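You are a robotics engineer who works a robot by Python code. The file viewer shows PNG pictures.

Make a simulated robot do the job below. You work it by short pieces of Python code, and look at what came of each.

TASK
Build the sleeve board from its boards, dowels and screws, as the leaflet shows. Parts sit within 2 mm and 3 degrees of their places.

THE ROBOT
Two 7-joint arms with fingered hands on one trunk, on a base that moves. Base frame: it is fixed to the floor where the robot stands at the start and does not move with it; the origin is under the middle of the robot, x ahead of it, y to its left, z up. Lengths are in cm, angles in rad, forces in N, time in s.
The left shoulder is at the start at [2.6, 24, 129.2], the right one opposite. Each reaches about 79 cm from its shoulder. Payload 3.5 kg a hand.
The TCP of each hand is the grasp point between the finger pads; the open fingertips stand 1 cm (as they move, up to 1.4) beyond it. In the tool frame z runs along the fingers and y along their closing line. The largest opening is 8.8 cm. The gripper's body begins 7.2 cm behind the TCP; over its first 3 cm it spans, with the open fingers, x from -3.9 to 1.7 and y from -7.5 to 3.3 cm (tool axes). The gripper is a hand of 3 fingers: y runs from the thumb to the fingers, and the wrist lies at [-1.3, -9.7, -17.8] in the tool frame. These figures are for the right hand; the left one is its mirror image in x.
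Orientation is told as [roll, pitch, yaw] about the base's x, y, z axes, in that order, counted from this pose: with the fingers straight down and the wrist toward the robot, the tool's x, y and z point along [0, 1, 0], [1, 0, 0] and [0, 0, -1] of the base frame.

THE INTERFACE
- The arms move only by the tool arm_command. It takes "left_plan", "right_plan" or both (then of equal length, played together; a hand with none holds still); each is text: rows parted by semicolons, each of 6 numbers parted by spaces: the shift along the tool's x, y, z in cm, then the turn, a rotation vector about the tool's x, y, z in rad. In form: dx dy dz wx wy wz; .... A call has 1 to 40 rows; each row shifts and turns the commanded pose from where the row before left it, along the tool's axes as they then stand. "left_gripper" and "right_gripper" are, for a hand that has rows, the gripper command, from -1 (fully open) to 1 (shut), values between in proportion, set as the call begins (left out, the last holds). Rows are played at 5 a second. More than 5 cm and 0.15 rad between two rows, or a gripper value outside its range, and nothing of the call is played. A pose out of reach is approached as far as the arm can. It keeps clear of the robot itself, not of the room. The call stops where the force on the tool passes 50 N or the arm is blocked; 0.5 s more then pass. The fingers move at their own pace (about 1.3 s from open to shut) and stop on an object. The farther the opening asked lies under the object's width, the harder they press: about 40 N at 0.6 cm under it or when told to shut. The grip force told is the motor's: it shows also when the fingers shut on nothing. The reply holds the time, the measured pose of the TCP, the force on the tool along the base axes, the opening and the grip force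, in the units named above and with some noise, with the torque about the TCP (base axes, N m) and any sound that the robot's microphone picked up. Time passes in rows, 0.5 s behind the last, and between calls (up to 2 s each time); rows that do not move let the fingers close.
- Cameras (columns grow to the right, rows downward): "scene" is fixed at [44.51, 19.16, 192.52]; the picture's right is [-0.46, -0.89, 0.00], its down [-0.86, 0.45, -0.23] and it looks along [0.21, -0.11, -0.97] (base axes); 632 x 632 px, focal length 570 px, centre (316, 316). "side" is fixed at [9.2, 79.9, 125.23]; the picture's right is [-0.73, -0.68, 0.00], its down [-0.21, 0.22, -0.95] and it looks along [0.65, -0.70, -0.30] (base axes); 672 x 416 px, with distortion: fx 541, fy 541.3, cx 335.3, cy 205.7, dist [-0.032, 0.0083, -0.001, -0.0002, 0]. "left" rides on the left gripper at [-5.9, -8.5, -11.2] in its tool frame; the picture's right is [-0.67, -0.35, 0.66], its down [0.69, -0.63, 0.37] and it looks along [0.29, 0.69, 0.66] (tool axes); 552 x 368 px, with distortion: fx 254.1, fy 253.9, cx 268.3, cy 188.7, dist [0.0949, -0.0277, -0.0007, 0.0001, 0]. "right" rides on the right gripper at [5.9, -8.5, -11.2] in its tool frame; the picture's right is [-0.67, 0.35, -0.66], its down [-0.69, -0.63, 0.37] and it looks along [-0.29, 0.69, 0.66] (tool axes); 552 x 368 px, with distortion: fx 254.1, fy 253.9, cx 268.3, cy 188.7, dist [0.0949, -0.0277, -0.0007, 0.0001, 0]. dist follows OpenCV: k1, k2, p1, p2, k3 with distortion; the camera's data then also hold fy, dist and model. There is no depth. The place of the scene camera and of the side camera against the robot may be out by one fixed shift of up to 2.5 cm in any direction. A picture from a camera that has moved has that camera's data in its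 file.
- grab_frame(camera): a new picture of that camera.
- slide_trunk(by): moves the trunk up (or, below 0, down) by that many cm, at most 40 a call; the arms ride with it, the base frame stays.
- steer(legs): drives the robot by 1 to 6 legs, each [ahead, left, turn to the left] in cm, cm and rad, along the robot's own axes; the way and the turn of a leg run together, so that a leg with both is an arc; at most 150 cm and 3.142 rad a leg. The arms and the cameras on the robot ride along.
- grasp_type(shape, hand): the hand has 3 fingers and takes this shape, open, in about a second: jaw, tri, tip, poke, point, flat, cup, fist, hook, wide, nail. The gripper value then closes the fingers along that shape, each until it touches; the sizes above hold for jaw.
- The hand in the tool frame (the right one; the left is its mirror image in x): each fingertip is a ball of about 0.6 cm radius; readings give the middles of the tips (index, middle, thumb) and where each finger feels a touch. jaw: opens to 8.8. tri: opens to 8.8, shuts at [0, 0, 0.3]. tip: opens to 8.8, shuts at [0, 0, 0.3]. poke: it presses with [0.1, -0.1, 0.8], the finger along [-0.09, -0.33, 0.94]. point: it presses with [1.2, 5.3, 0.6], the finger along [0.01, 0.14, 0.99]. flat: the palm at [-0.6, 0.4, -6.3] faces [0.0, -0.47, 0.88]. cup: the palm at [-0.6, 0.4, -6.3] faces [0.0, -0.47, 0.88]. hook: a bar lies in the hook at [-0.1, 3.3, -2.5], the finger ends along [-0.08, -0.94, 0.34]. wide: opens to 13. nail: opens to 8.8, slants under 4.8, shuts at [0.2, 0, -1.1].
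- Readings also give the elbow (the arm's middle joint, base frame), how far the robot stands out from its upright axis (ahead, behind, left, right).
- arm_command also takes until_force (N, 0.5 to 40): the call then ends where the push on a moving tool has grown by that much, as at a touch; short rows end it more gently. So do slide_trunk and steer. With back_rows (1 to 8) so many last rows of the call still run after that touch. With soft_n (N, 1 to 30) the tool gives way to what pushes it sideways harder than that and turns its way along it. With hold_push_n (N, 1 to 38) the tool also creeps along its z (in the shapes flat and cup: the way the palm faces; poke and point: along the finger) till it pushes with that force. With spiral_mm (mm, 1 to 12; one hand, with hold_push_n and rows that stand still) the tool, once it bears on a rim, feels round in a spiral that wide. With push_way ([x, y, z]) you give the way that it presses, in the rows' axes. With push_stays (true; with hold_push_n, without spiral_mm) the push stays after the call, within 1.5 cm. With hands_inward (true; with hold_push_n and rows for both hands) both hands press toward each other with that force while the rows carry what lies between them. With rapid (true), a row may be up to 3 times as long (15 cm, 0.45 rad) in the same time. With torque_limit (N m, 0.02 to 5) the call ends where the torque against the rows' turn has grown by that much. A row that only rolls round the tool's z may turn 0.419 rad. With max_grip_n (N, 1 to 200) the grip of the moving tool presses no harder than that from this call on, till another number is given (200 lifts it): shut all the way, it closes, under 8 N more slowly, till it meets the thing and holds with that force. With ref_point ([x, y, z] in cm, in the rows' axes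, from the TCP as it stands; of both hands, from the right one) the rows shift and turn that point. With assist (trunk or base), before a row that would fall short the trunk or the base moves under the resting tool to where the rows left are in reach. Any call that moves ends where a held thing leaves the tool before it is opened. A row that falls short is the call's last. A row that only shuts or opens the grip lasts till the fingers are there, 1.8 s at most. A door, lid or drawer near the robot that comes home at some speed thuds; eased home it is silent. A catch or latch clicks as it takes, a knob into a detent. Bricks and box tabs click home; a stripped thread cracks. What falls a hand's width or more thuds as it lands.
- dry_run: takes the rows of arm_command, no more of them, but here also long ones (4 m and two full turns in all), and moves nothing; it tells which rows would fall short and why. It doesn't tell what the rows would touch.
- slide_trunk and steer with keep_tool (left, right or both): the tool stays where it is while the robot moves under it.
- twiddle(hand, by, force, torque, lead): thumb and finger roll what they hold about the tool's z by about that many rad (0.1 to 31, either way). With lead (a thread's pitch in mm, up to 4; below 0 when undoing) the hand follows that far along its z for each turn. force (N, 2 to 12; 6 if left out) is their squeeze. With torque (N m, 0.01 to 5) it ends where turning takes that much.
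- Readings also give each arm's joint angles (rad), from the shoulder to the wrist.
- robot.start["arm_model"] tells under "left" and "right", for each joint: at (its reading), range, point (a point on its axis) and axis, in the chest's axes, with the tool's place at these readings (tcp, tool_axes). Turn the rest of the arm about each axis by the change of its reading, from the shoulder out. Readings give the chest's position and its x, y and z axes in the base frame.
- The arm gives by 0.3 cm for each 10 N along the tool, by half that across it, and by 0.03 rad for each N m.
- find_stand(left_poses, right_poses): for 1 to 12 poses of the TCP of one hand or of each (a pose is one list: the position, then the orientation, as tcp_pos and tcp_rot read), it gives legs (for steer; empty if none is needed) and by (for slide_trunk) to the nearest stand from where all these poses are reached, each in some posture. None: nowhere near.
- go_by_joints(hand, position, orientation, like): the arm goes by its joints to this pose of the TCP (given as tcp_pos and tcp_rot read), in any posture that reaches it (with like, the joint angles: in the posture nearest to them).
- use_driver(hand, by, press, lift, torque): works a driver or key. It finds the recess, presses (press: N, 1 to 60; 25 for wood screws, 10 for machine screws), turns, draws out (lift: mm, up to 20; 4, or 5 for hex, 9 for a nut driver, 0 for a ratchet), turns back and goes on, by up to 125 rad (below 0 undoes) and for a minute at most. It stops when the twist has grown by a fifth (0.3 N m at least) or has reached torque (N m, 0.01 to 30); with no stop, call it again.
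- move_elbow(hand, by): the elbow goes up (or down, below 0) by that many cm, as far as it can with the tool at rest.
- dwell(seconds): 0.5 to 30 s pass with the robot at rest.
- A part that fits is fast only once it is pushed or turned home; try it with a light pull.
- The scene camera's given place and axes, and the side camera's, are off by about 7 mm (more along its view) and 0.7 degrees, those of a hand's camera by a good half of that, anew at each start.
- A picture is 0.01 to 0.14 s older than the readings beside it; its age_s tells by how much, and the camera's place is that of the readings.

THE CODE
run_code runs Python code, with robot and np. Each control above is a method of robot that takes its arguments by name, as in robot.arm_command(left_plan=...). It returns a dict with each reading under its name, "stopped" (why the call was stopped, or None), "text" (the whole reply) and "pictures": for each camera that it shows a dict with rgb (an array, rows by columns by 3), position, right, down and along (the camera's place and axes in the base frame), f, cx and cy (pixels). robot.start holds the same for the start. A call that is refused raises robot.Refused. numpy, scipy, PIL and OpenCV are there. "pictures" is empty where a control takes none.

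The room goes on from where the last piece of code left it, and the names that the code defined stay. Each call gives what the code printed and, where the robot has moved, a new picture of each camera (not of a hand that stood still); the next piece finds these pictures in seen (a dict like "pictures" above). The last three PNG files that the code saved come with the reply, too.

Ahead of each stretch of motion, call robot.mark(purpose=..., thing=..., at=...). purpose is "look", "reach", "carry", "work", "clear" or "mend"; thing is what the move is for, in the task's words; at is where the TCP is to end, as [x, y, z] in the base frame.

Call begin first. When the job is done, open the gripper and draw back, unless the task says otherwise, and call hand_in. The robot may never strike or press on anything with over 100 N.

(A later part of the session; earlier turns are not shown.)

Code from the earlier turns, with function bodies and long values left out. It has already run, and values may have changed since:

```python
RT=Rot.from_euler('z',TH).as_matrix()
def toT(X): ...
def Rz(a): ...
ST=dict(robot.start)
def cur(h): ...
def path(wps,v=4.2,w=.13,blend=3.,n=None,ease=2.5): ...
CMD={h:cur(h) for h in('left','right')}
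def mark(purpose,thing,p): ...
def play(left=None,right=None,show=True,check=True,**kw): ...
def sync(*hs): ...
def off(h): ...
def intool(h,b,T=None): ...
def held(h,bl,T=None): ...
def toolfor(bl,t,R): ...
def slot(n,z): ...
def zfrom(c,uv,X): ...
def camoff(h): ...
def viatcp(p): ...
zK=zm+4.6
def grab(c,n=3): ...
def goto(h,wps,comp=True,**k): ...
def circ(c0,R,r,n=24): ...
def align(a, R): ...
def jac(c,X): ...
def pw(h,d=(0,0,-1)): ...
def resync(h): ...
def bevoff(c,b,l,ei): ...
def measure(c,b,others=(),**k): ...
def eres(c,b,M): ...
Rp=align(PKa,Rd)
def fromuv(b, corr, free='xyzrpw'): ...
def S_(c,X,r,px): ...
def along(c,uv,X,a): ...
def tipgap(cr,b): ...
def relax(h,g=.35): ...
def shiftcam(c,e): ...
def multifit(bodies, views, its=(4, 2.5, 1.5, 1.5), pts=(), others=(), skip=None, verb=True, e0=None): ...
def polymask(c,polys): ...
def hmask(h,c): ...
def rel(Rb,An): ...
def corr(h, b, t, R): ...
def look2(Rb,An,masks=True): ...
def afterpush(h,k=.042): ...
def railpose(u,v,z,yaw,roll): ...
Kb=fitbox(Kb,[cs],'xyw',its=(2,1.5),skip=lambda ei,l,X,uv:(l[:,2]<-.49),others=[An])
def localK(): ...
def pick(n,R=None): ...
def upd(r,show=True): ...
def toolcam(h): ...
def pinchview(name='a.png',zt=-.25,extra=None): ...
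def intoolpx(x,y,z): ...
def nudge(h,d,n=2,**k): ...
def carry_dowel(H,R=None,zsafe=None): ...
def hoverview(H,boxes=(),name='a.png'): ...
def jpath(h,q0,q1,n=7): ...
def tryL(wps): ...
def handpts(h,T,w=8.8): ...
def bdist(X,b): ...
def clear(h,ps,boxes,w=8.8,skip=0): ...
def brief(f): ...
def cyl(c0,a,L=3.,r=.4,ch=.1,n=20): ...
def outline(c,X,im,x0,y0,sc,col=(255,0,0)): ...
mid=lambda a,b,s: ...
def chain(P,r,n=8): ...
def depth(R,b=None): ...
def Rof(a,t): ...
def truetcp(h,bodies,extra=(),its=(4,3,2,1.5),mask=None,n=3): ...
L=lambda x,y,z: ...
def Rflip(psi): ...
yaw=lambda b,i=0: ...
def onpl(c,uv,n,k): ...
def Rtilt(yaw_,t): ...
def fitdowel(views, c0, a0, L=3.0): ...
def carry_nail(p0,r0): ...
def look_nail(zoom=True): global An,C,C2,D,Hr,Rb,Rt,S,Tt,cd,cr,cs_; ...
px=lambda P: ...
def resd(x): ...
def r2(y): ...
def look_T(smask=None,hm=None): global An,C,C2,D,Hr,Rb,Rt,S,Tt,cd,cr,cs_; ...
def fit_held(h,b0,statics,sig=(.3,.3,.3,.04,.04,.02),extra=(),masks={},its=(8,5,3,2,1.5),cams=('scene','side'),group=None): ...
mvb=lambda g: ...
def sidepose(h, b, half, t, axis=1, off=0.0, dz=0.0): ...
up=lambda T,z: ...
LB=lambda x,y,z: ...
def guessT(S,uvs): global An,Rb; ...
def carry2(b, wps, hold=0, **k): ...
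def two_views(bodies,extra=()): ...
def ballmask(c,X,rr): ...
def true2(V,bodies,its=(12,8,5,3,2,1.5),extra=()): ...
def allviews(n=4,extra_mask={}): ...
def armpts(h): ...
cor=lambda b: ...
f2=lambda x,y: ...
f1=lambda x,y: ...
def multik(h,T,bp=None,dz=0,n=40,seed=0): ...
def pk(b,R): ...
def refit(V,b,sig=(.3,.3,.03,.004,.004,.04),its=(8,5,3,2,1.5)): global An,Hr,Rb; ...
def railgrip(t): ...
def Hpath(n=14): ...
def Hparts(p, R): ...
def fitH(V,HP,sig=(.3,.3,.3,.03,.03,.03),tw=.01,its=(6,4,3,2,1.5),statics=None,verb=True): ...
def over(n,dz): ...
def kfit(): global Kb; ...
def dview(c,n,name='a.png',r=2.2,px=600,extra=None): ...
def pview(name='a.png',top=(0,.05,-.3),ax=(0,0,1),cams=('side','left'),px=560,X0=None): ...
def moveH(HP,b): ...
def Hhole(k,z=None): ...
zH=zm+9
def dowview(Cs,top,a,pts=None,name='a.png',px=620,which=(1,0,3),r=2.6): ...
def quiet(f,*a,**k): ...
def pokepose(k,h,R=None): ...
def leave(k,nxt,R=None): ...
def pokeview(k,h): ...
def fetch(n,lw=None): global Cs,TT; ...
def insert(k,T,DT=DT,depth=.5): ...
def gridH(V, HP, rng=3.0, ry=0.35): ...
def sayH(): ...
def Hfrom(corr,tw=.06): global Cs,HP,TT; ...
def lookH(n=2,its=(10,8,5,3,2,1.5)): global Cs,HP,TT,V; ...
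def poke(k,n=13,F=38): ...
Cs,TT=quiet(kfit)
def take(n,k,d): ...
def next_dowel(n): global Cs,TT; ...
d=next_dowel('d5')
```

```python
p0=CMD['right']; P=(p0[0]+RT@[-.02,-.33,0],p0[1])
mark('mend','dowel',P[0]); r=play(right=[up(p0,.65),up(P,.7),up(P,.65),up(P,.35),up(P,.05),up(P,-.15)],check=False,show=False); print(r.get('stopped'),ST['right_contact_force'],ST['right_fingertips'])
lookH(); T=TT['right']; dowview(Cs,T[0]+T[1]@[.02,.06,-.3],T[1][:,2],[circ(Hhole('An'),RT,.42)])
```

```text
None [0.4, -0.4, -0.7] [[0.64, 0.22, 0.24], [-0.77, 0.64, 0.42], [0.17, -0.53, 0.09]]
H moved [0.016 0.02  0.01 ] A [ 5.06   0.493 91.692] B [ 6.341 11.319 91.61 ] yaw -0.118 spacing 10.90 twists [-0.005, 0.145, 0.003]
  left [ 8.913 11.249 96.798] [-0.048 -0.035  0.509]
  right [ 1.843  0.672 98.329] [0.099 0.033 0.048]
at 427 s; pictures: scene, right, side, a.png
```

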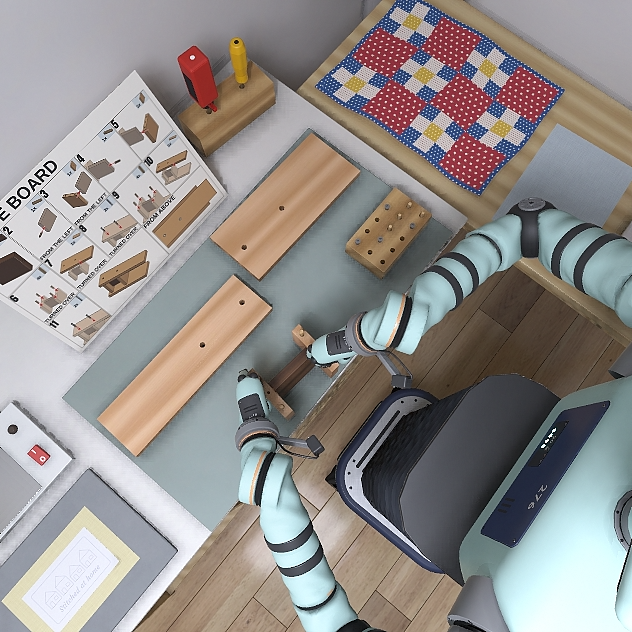

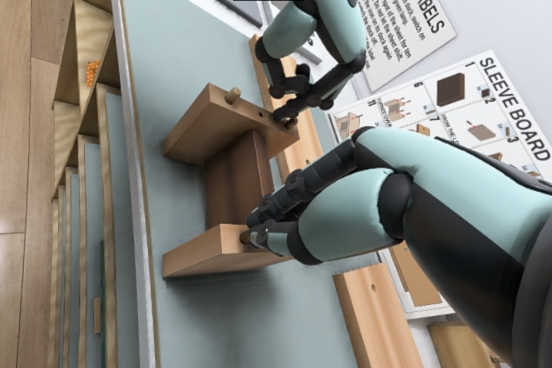

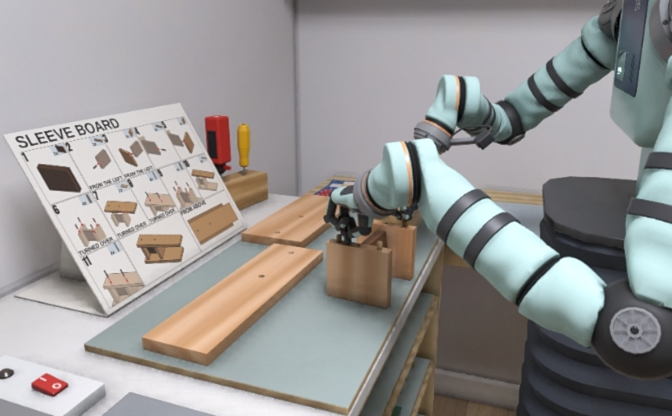

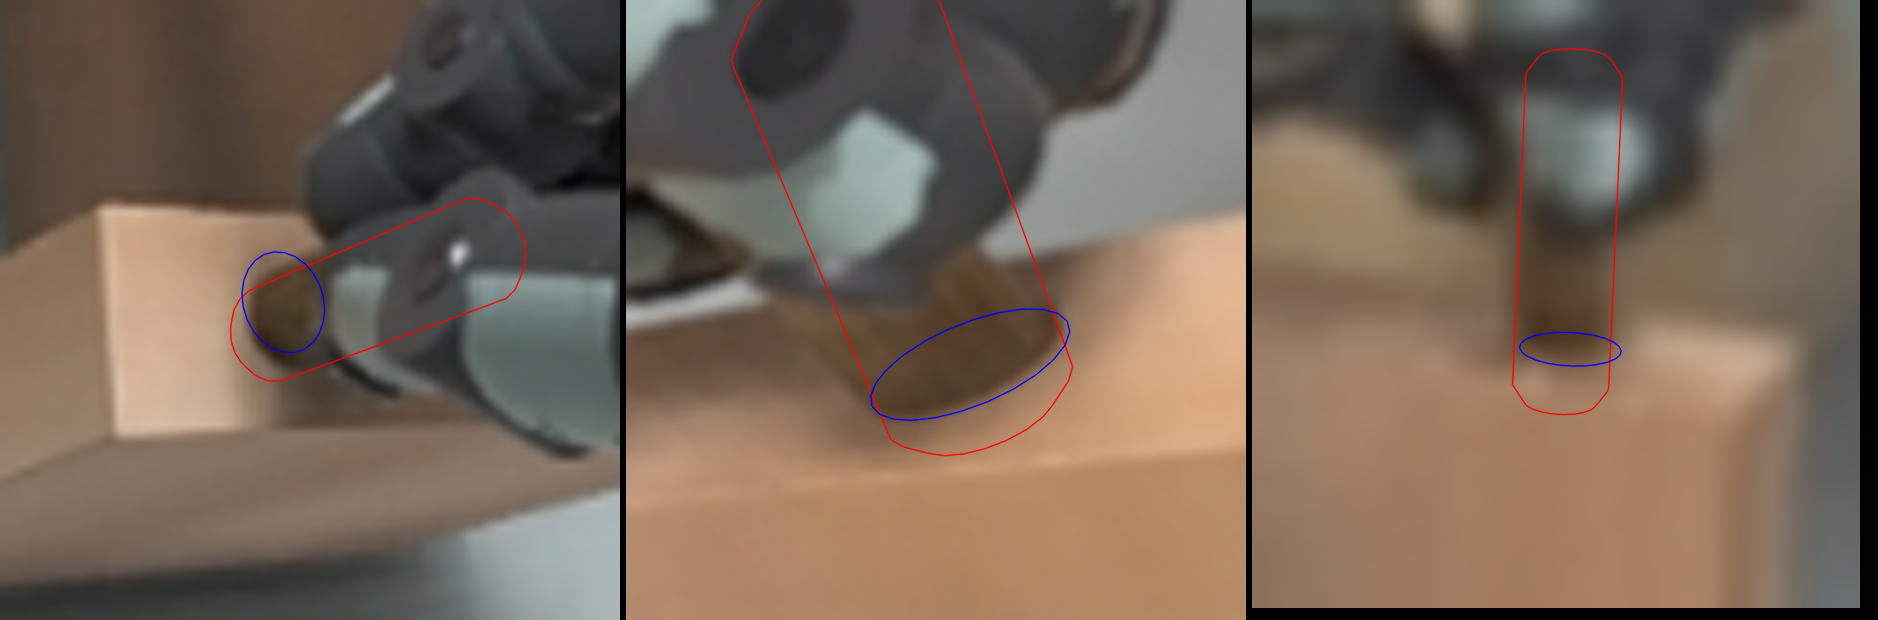

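```python
p0=CMD['right']; P=(p0[0]+RT@[-.17,-.06,-.22],p0[1])
mark('carry','dowel',P[0]); r=play(right=[P,P],check=False,show=False); print(ST['right_contact_force'])
RRp=Rz(.7)@Rp; PB=np.array([.14,.17,.33])
def pokeR(k,h): return Hhole(k,zH+h+.6)-RRp@PB,RRp
Pk=pokeR('An',2.62+1.6)
pr=[P]+path([P,up(P,2.6),Pk],v=1.5,blend=.8,ease=1.5)
mark('reach','dowel',Pk[0]); r=play(right=pr,right_gripper=1-2*1.9/8.8,show=False); print(toT(cur('right')[0]))
lookH(); dowview(Cs,Hhole('An',zH+2.62),np.array([0,0,-1.]),[circ(Hhole('An'),RT,.42),cyl(Hhole('Af',zH+1.12),[0,0,1])],which=(1,0,3),r=5)
```

```text
[0.1, 0.1, 0.9]
[  1.548   0.624 101.41 ]
H moved [-0.011 -0.007 -0.055] A [ 4.986  0.413 91.64 ] B [ 6.326 11.318 91.622] yaw -0.125 spacing 10.99 twists [-0.002, 0.147, 0.002]
  left [ 8.953 11.262 96.778] [-0.009 -0.022  0.488]
  right [  1.704   0.661 101.269] [0.038 0.041 0.094]
at 430 s; pictures: scene, right, side, a.png
```

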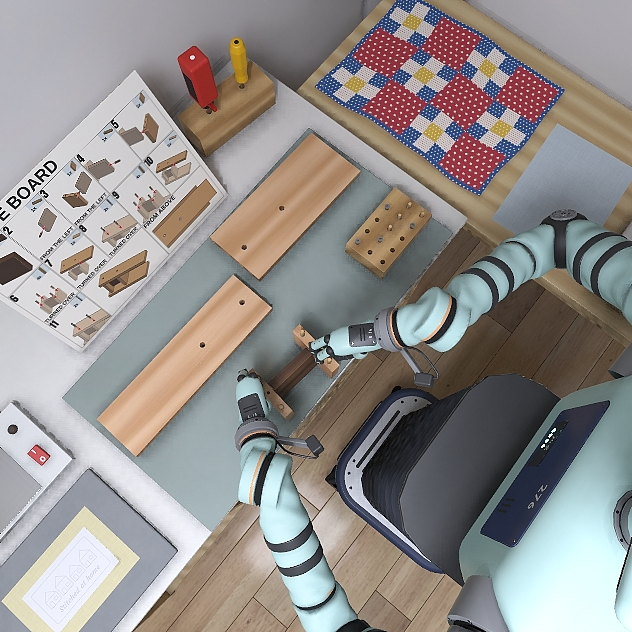

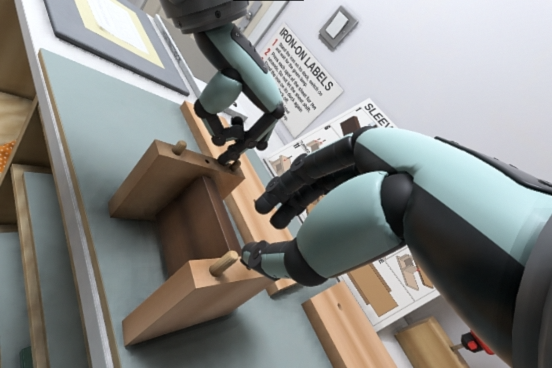

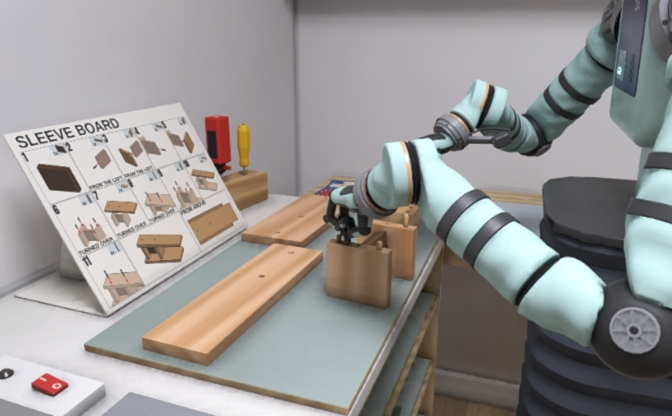

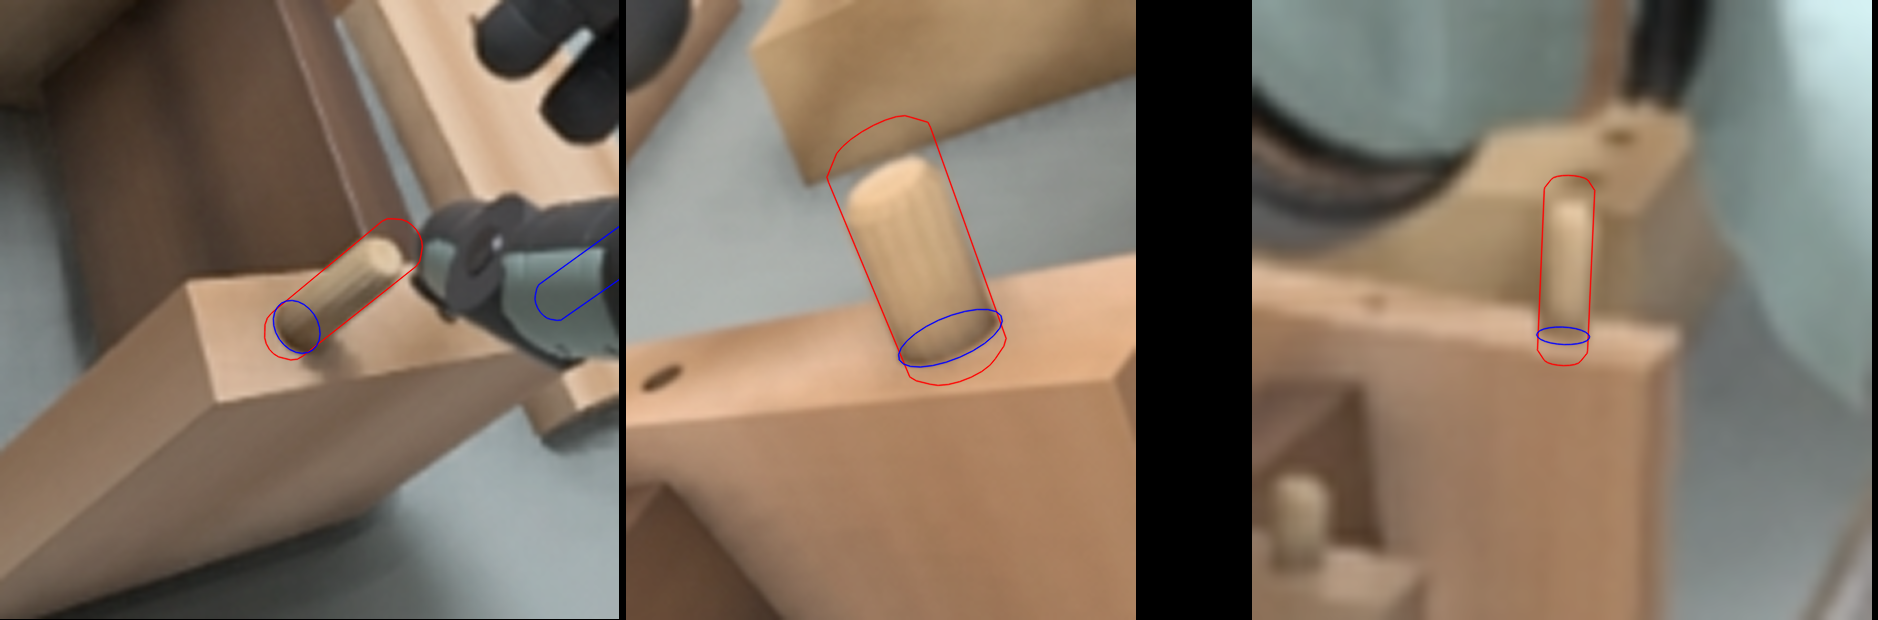

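```python
def poke(h,k,R,pb,ff=0.,n=13,F=37,gap=None):
    T=TT[h]; e=Hhole(k,zH)-(T[0]+T[1]@pb); e[2]=0; p0=CMD[h]; P=(p0[0]+e,p0[1])
    mark('work','dowel',np.r_[P[0][:2],zH+1.9])
    if np.linalg.norm(e)>.35 or gap: play(**{h:[(p0[0]+e*.7-[0,0,(gap or 0)*.4],P[1]),up(P,-(gap or .1))]},check=False,show=False); P=CMD[h]
    s=np.clip((np.arange(n)-2)/6,0,1)
    r=play(**{h:[(P[0]+RT@[ff*t,0,0],P[1]) for t in s]},hold_push_n=F,push_way=pw(h),check=False,show=False); q=cur(h)
    print(r.get('stopped'),'F',np.array(ST[h+'_contact_force'])@RT,'ball above post %.2f'%((q[0]+q[1]@np.array(ST[h+'_fingertips'][0]))[2]-zH))
    p,R_=CMD[h]; p=p.copy(); p[2]=q[0][2]-.047*ST[h+'_contact_force'][2]; CMD[h]=(p,R_)
CMD['right']=(CMD['right'][0]+.8*(TT['right'][0]-CMD['right'][0]),CMD['right'][1])
upd(robot.grasp_type(shape='poke',hand='right'),False)
poke('right','An',RRp,PB,ff=.1,gap=1.5,n=11)
p0=CMD['right']; Pk=pokeR('Af',2.62+.6)
mark('reach','dowel',Pk[0]); r=play(right=path([p0,(p0[0]*[1,1,0]+[0,0,Pk[0][2]+.3],RRp),up(Pk,.5),Pk],v=2.5,blend=1.2,ease=1.5),check=False,show=False)
lookH(); dowview(Cs,Hhole('Af',zH+2.6),np.array([0,0,-1.]),[circ(Hhole('Af'),RT,.42),cyl(Hhole('An',zH-.45),[0,0,1])],which=(1,0,3),r=7.5)
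```

```text
None F [-2.004  2.699 14.3  ] ball above post 0.49
H moved [ 0.221 -0.091  0.058] A [ 5.427  0.303 91.735] B [ 6.366 11.299 91.603] yaw -0.084 spacing 11.04 twists [0.024, 0.18, 0.001]
  left [ 8.897 11.159 96.75 ] [-0.065 -0.125  0.461]
  right [  8.184  -0.39  100.224] [ 0.028 -0.12   0.049]
at 437 s; pictures: scene, right, side, a.png
```

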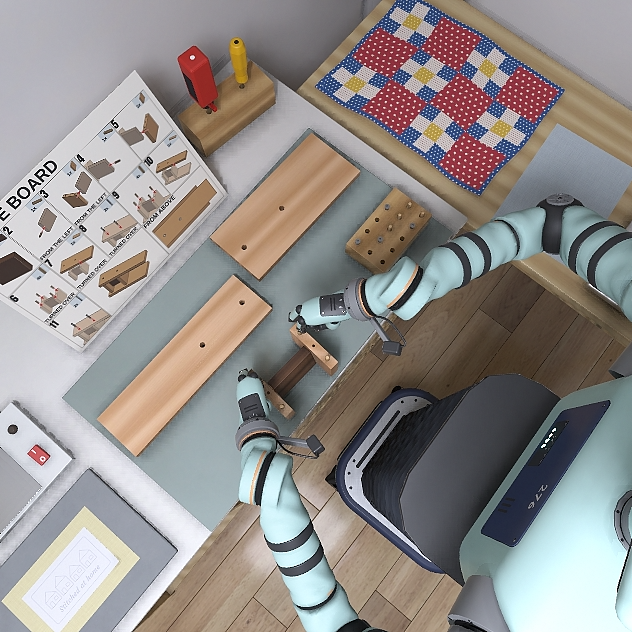

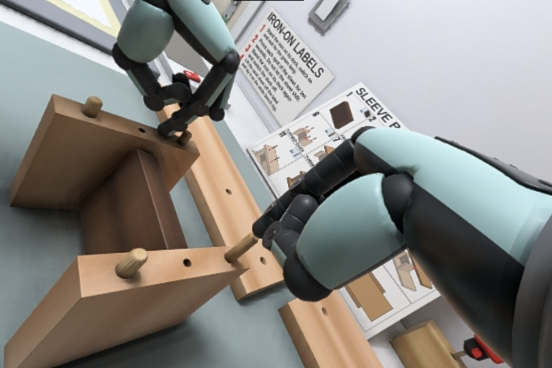

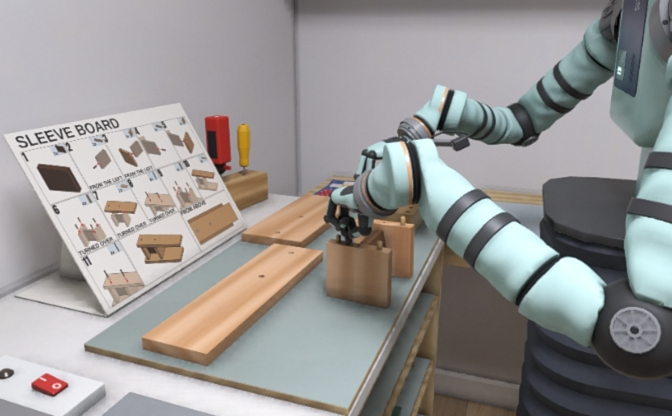

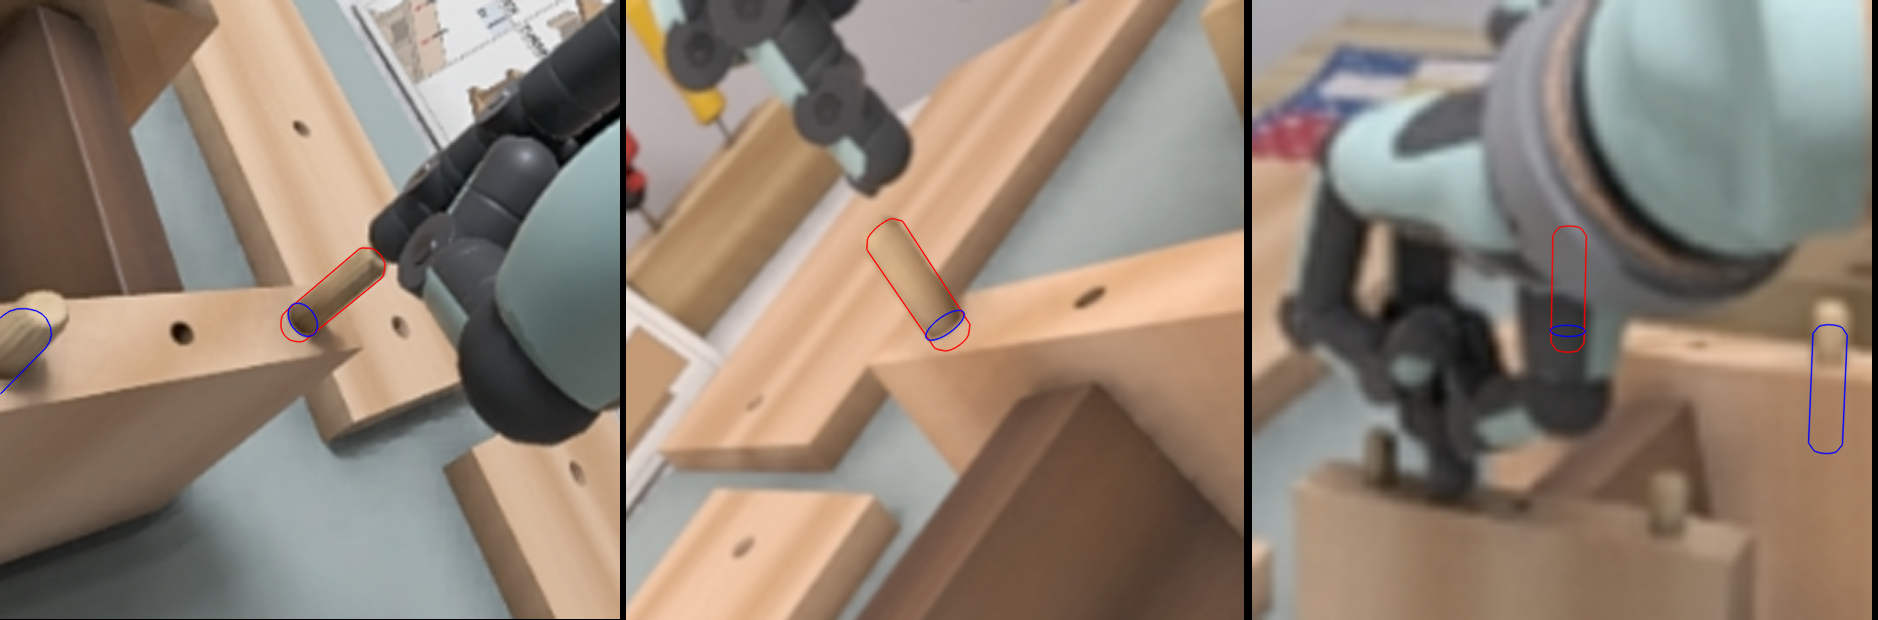

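```python
PB=np.array([.14,.06,.28])
def balloff(h,k):
    T=TT[h]; b=T[0]+T[1]@np.array(ST[h+'_fingertips'][0]); o=(b-Hhole(k))@RT; print('ball - hole',o,'F',np.array(ST[h+'_contact_force'])@RT,'touch',ST.get(h+'_touch',[None])[0]); return o
def press(h,k,pb,top,dz,ff,n=6):
    T=TT[h]; e=Hhole(k)+[0,0,top+.62]-(T[0]+T[1]@pb); p0=CMD[h]; P=(p0[0]+e,p0[1])
    pr=[(p0[0]+e*[.7,.7,.3],P[1]),up(P,.25),P]
    for i in range(1,n+1): z=dz*i/n; pr.append((P[0]+RT@np.r_[np.array(ff)*min(1,z/1.2),-z],P[1]))
    mark('work','dowel',pr[-1][0]); r=play(**{h:pr},check=False,show=False); print(r.get('stopped'))
def pview2(h,k,top,r=3.6):
    dowview(Cs,Hhole(k)+[0,0,top],np.array([0,0,-1.]),[circ(Hhole(k),RT,.42)],which=(1,0,3),r=r)
press('right','Af',PB,2.6,2.5,(.26,-.06)); lookH(); o=balloff('right','Af'); pview2('right','Af',o[2]-.5)
```

```text
None
H moved [-0.021 -0.002 -0.024] A [ 5.385  0.313 91.712] B [ 6.348 11.269 91.606] yaw -0.090 spacing 11.00 twists [0.019, 0.176, 0.001]
  left [ 8.638 11.208 96.795] [-0.324 -0.076  0.505]
  right [ 8.688 -0.145 98.448] [-0.363 -0.057  1.394]
ball - hole [-0.191  0.044  2.191] F [-2.593 -2.266 27.8  ] touch [-0.25, 0.06, 0.82]
at 440 s; pictures: scene, right, side, a.png
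```

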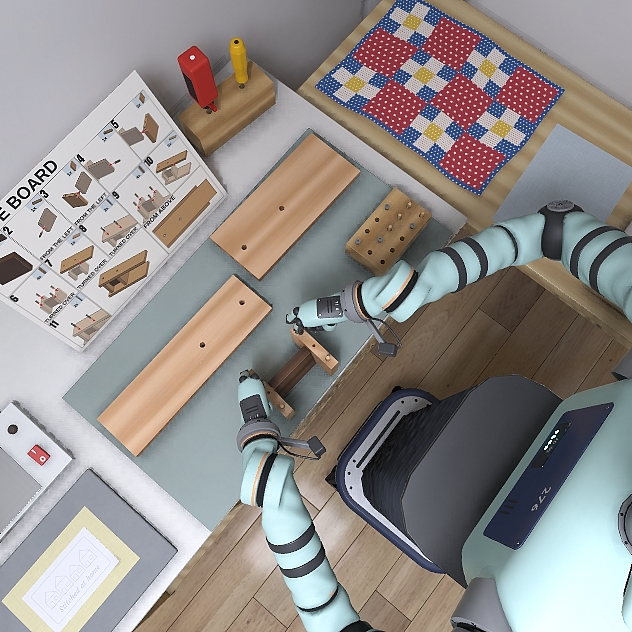

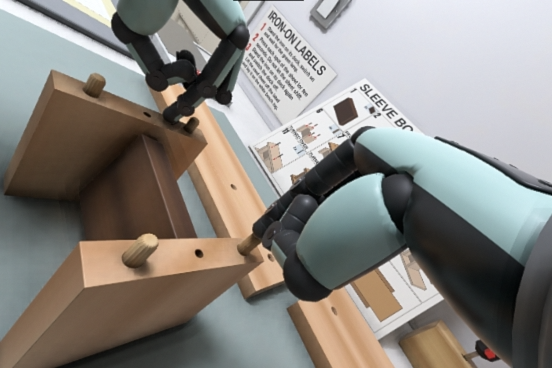

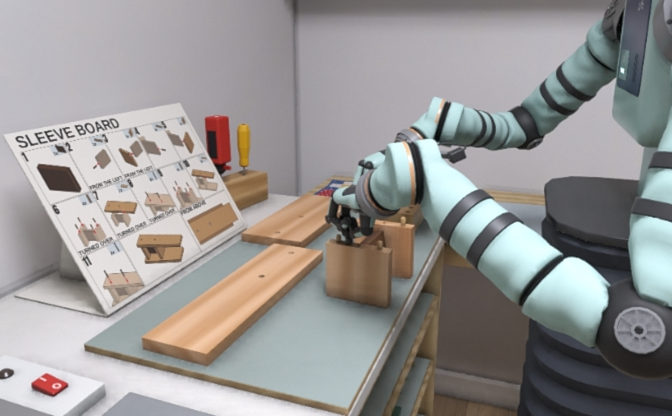

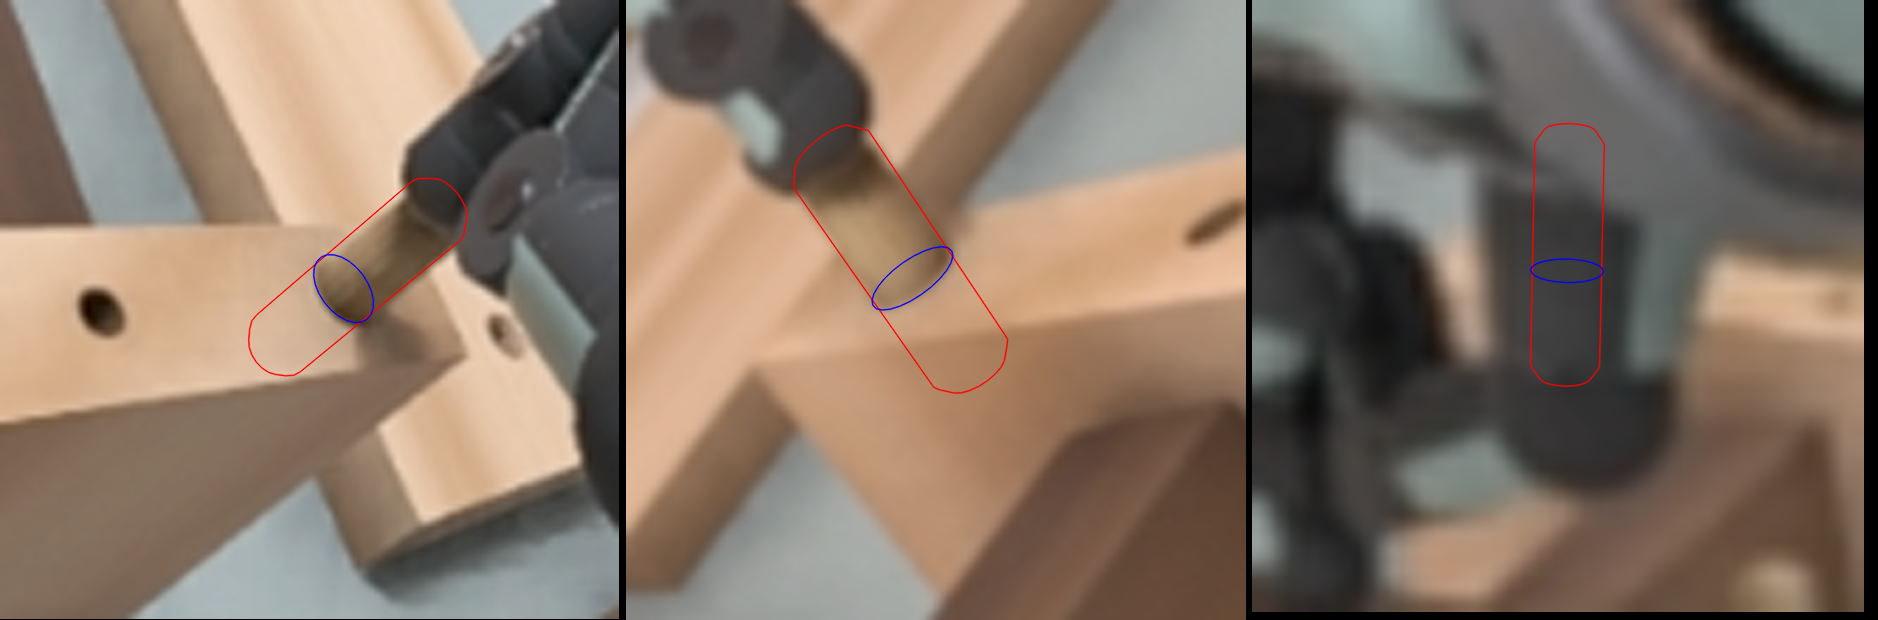

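```python
def more(h,dz,ff,n=4,hold=1):
    p0=CMD[h]; pr=[(p0[0]+RT@np.r_[np.array(ff),-dz]*i/n,p0[1]) for i in range(1,n+1)]; pr+=[pr[-1]]*hold
    r=play(**{h:pr},check=False,show=False); print(r.get('stopped'))
more('right',1.25,(.1,0)); lookH(); o=balloff('right','Af'); pview2('right','Af',o[2]-.5)
```

```text
None
H moved [-0.071 -0.012 -0.021] A [ 5.306  0.287 91.616] B [ 6.316 11.255 91.611] yaw -0.090 spacing 11.02 twists [0.003, 0.161, 0.0]
  left [ 8.588 11.147 96.822] [-0.374 -0.137  0.533]
  right [ 8.99   0.133 97.803] [-0.161  0.221  1.998]
ball - hole [-0.182  0.048  1.494] F [ 4.245  3.085 42.9  ] touch [-0.11, -0.4, 0.57]
at 441 s; pictures: scene, right, side, a.png
```

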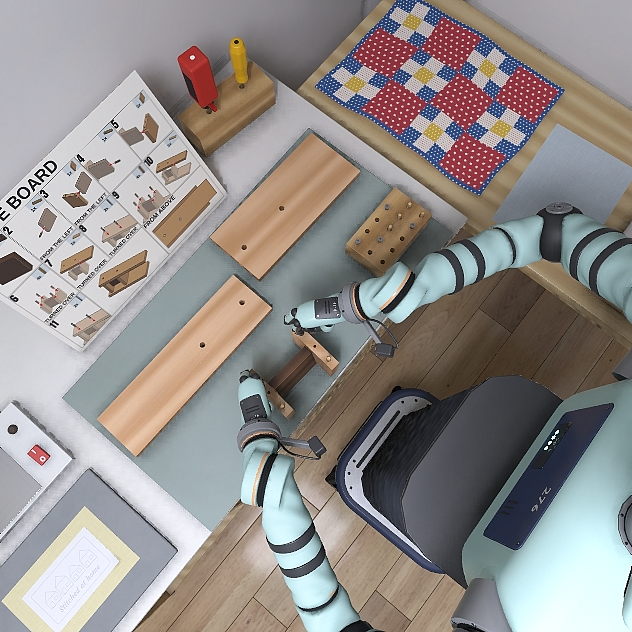

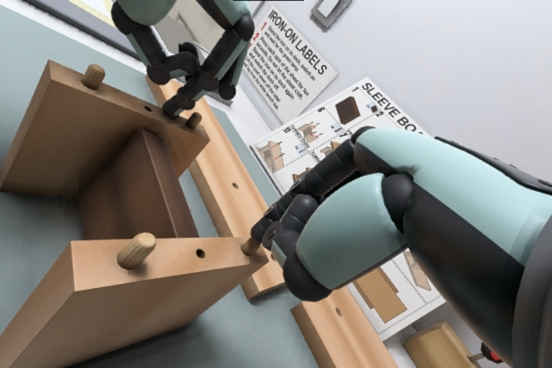

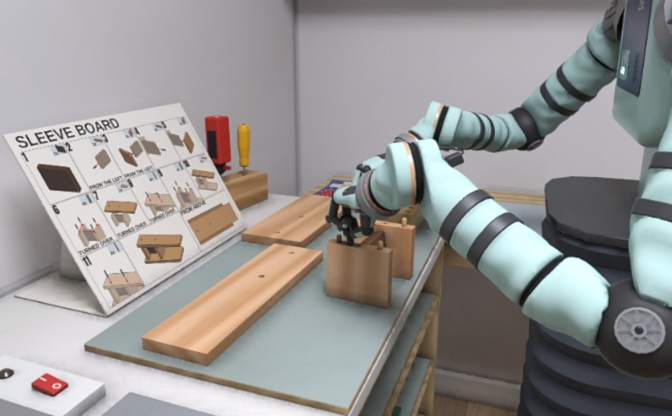

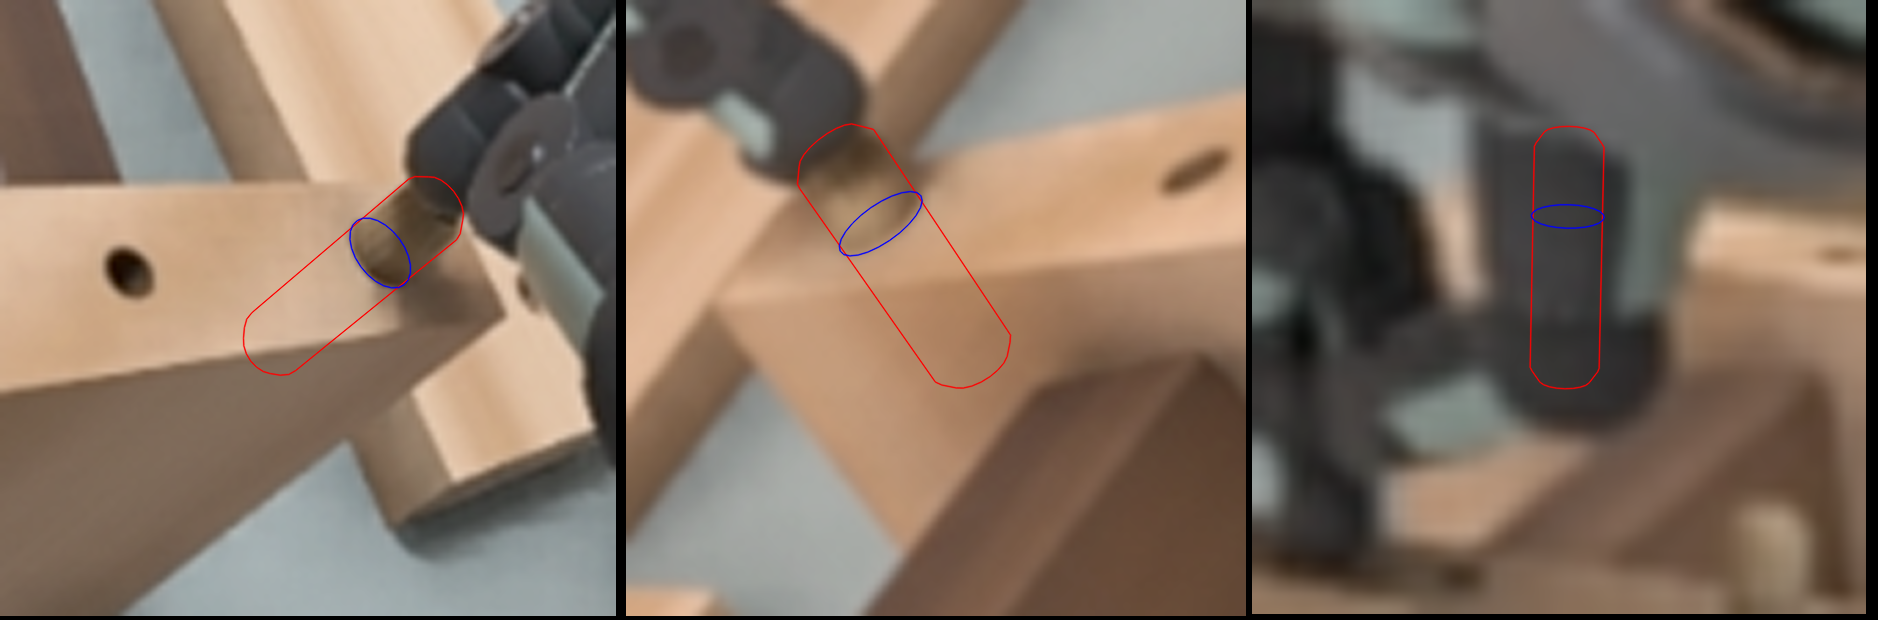

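```python
p0=CMD['right']; Pk=(Hhole('An')+[0,0,1.45+.62+.6]-RRp@PB,RRp)
mark('mend','dowel',Pk[0]); r=play(right=path([p0,(p0[0]+RT@[-.35,0,3.6],RRp),up(Pk,.6),Pk],v=2.5,blend=1.,ease=1.5),check=False,show=False)
lookH(); o=balloff('right','An')
dowview(Cs,Hhole('An')+[0,0,1.4],np.array([0,0,-1.]),[circ(Hhole('An'),RT,.42),cyl(Hhole('Af')-[0,0,.5],[0,0,1])],which=(1,0,3),r=6)
```

```text
H moved [0.069 0.007 0.038] A [ 5.39   0.31  91.742] B [ 6.334 11.268 91.564] yaw -0.088 spacing 11.00 twists [0.003, 0.158, 0.004]
  left [ 8.834 11.12  96.715] [-0.128 -0.164  0.426]
  right [ 1.958  0.265 98.969] [-0.066 -0.099 -0.056]
ball - hole [-0.263 -0.157  2.409] F [-0.157 -0.368  0.1  ] touch None
at 443 s; pictures: scene, right, side, a.png
```

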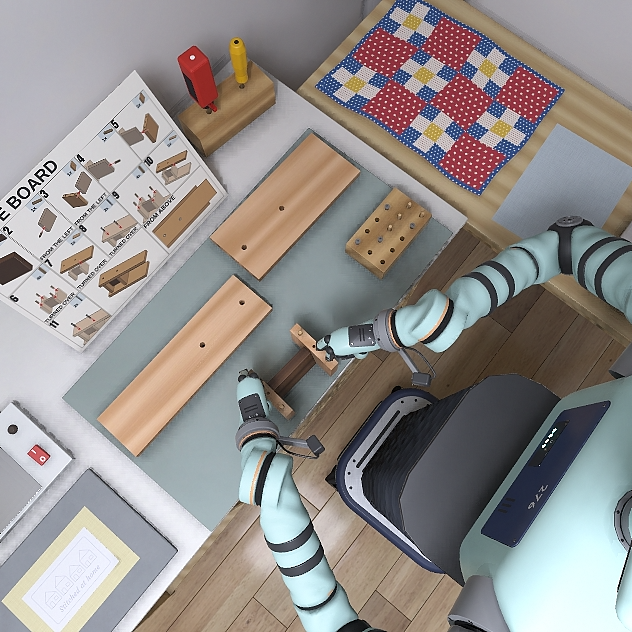

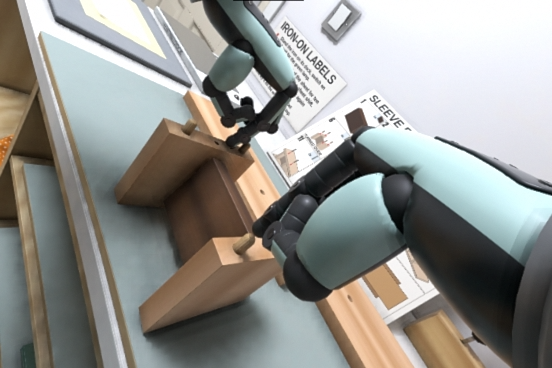

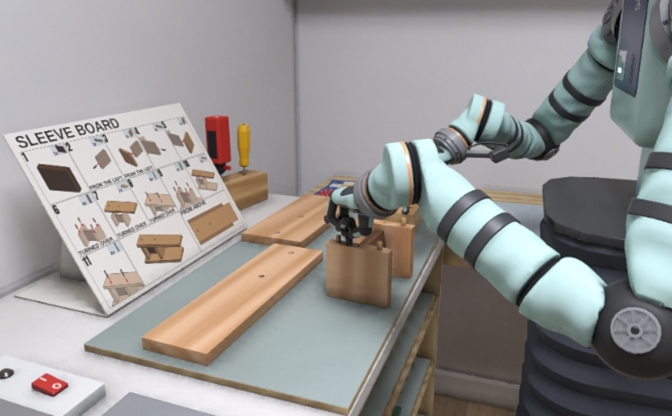

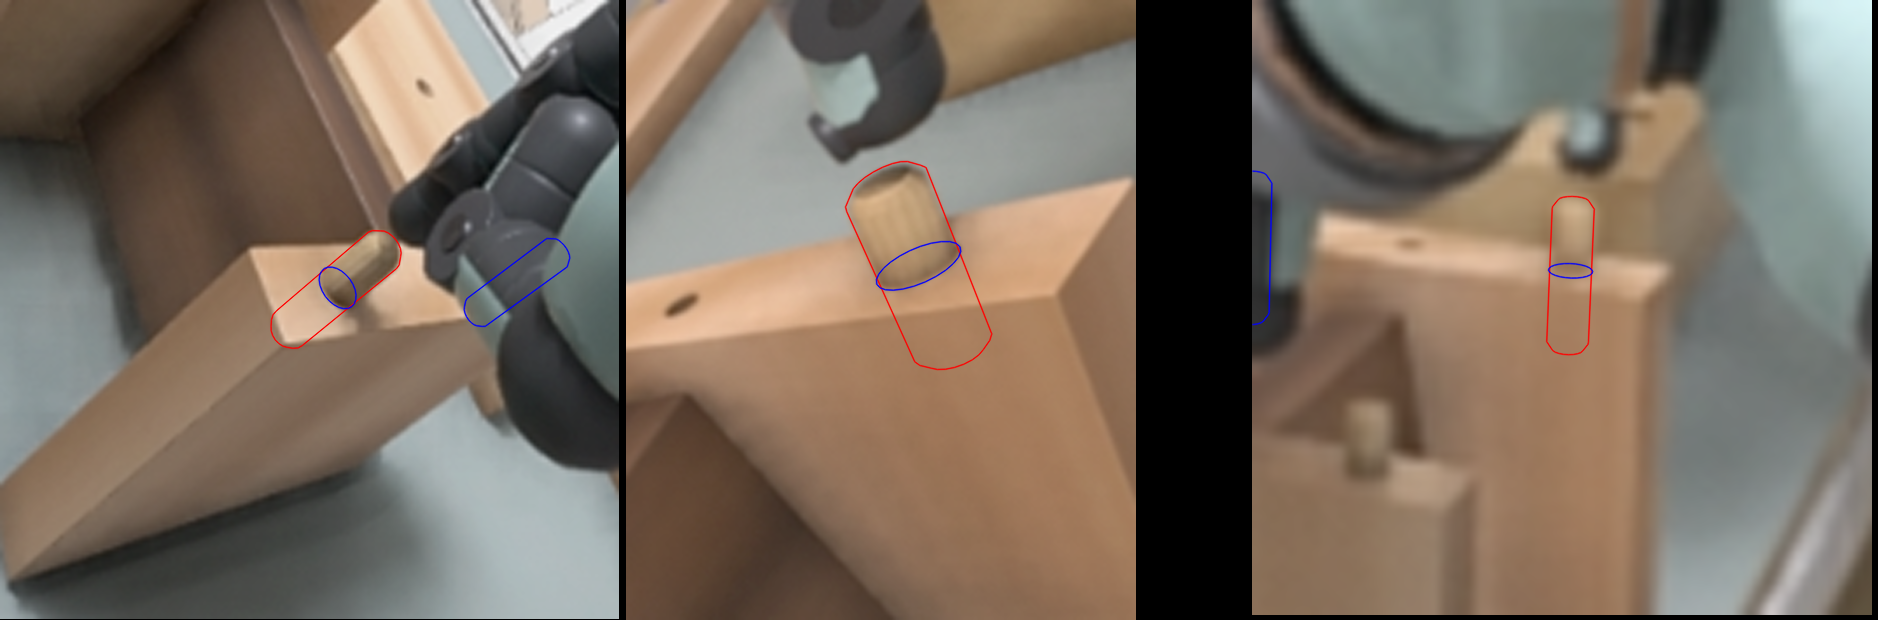

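```python
def press(h,k,pb,top,dz,ff,n=6,off=(0,0)):
    T=TT[h]; e=Hhole(k)+[0,0,top+.62]-(T[0]+T[1]@pb)+RT@np.r_[off,0]; p0=CMD[h]; P=(p0[0]+e,p0[1])
    pr=[(p0[0]+e*[.8,.8,.4],P[1]),P]
    for i in range(1,n+1): z=dz*i/n; pr.append((P[0]+RT@np.r_[np.array(ff)*min(1,z/1.9),-z],P[1]))
    mark('work','dowel',pr[-1][0]); r=play(**{h:pr+[pr[-1]]},check=False,show=False); print(r.get('stopped'))
press('right','An',PB,1.4,2.45,(.34,-.08),off=(0,-.05)); lookH(); o=balloff('right','An'); pview2('right','An',o[2]-.5)
```

```text
None
H moved [-0.006 -0.006 -0.057] A [ 5.368  0.295 91.619] B [ 6.352 11.255 91.599] yaw -0.089 spacing 11.00 twists [-0.001, 0.154, 0.001]
  left [ 8.614 11.139 96.758] [-0.348 -0.145  0.469]
  right [ 2.177  0.513 97.801] [-0.344  0.099  1.694]
ball - hole [-0.011  0.071  1.535] F [ 0.317 -0.787 37.5  ] touch [0.24, -0.13, 0.42]
at 445 s; pictures: scene, right, side, a.png
```

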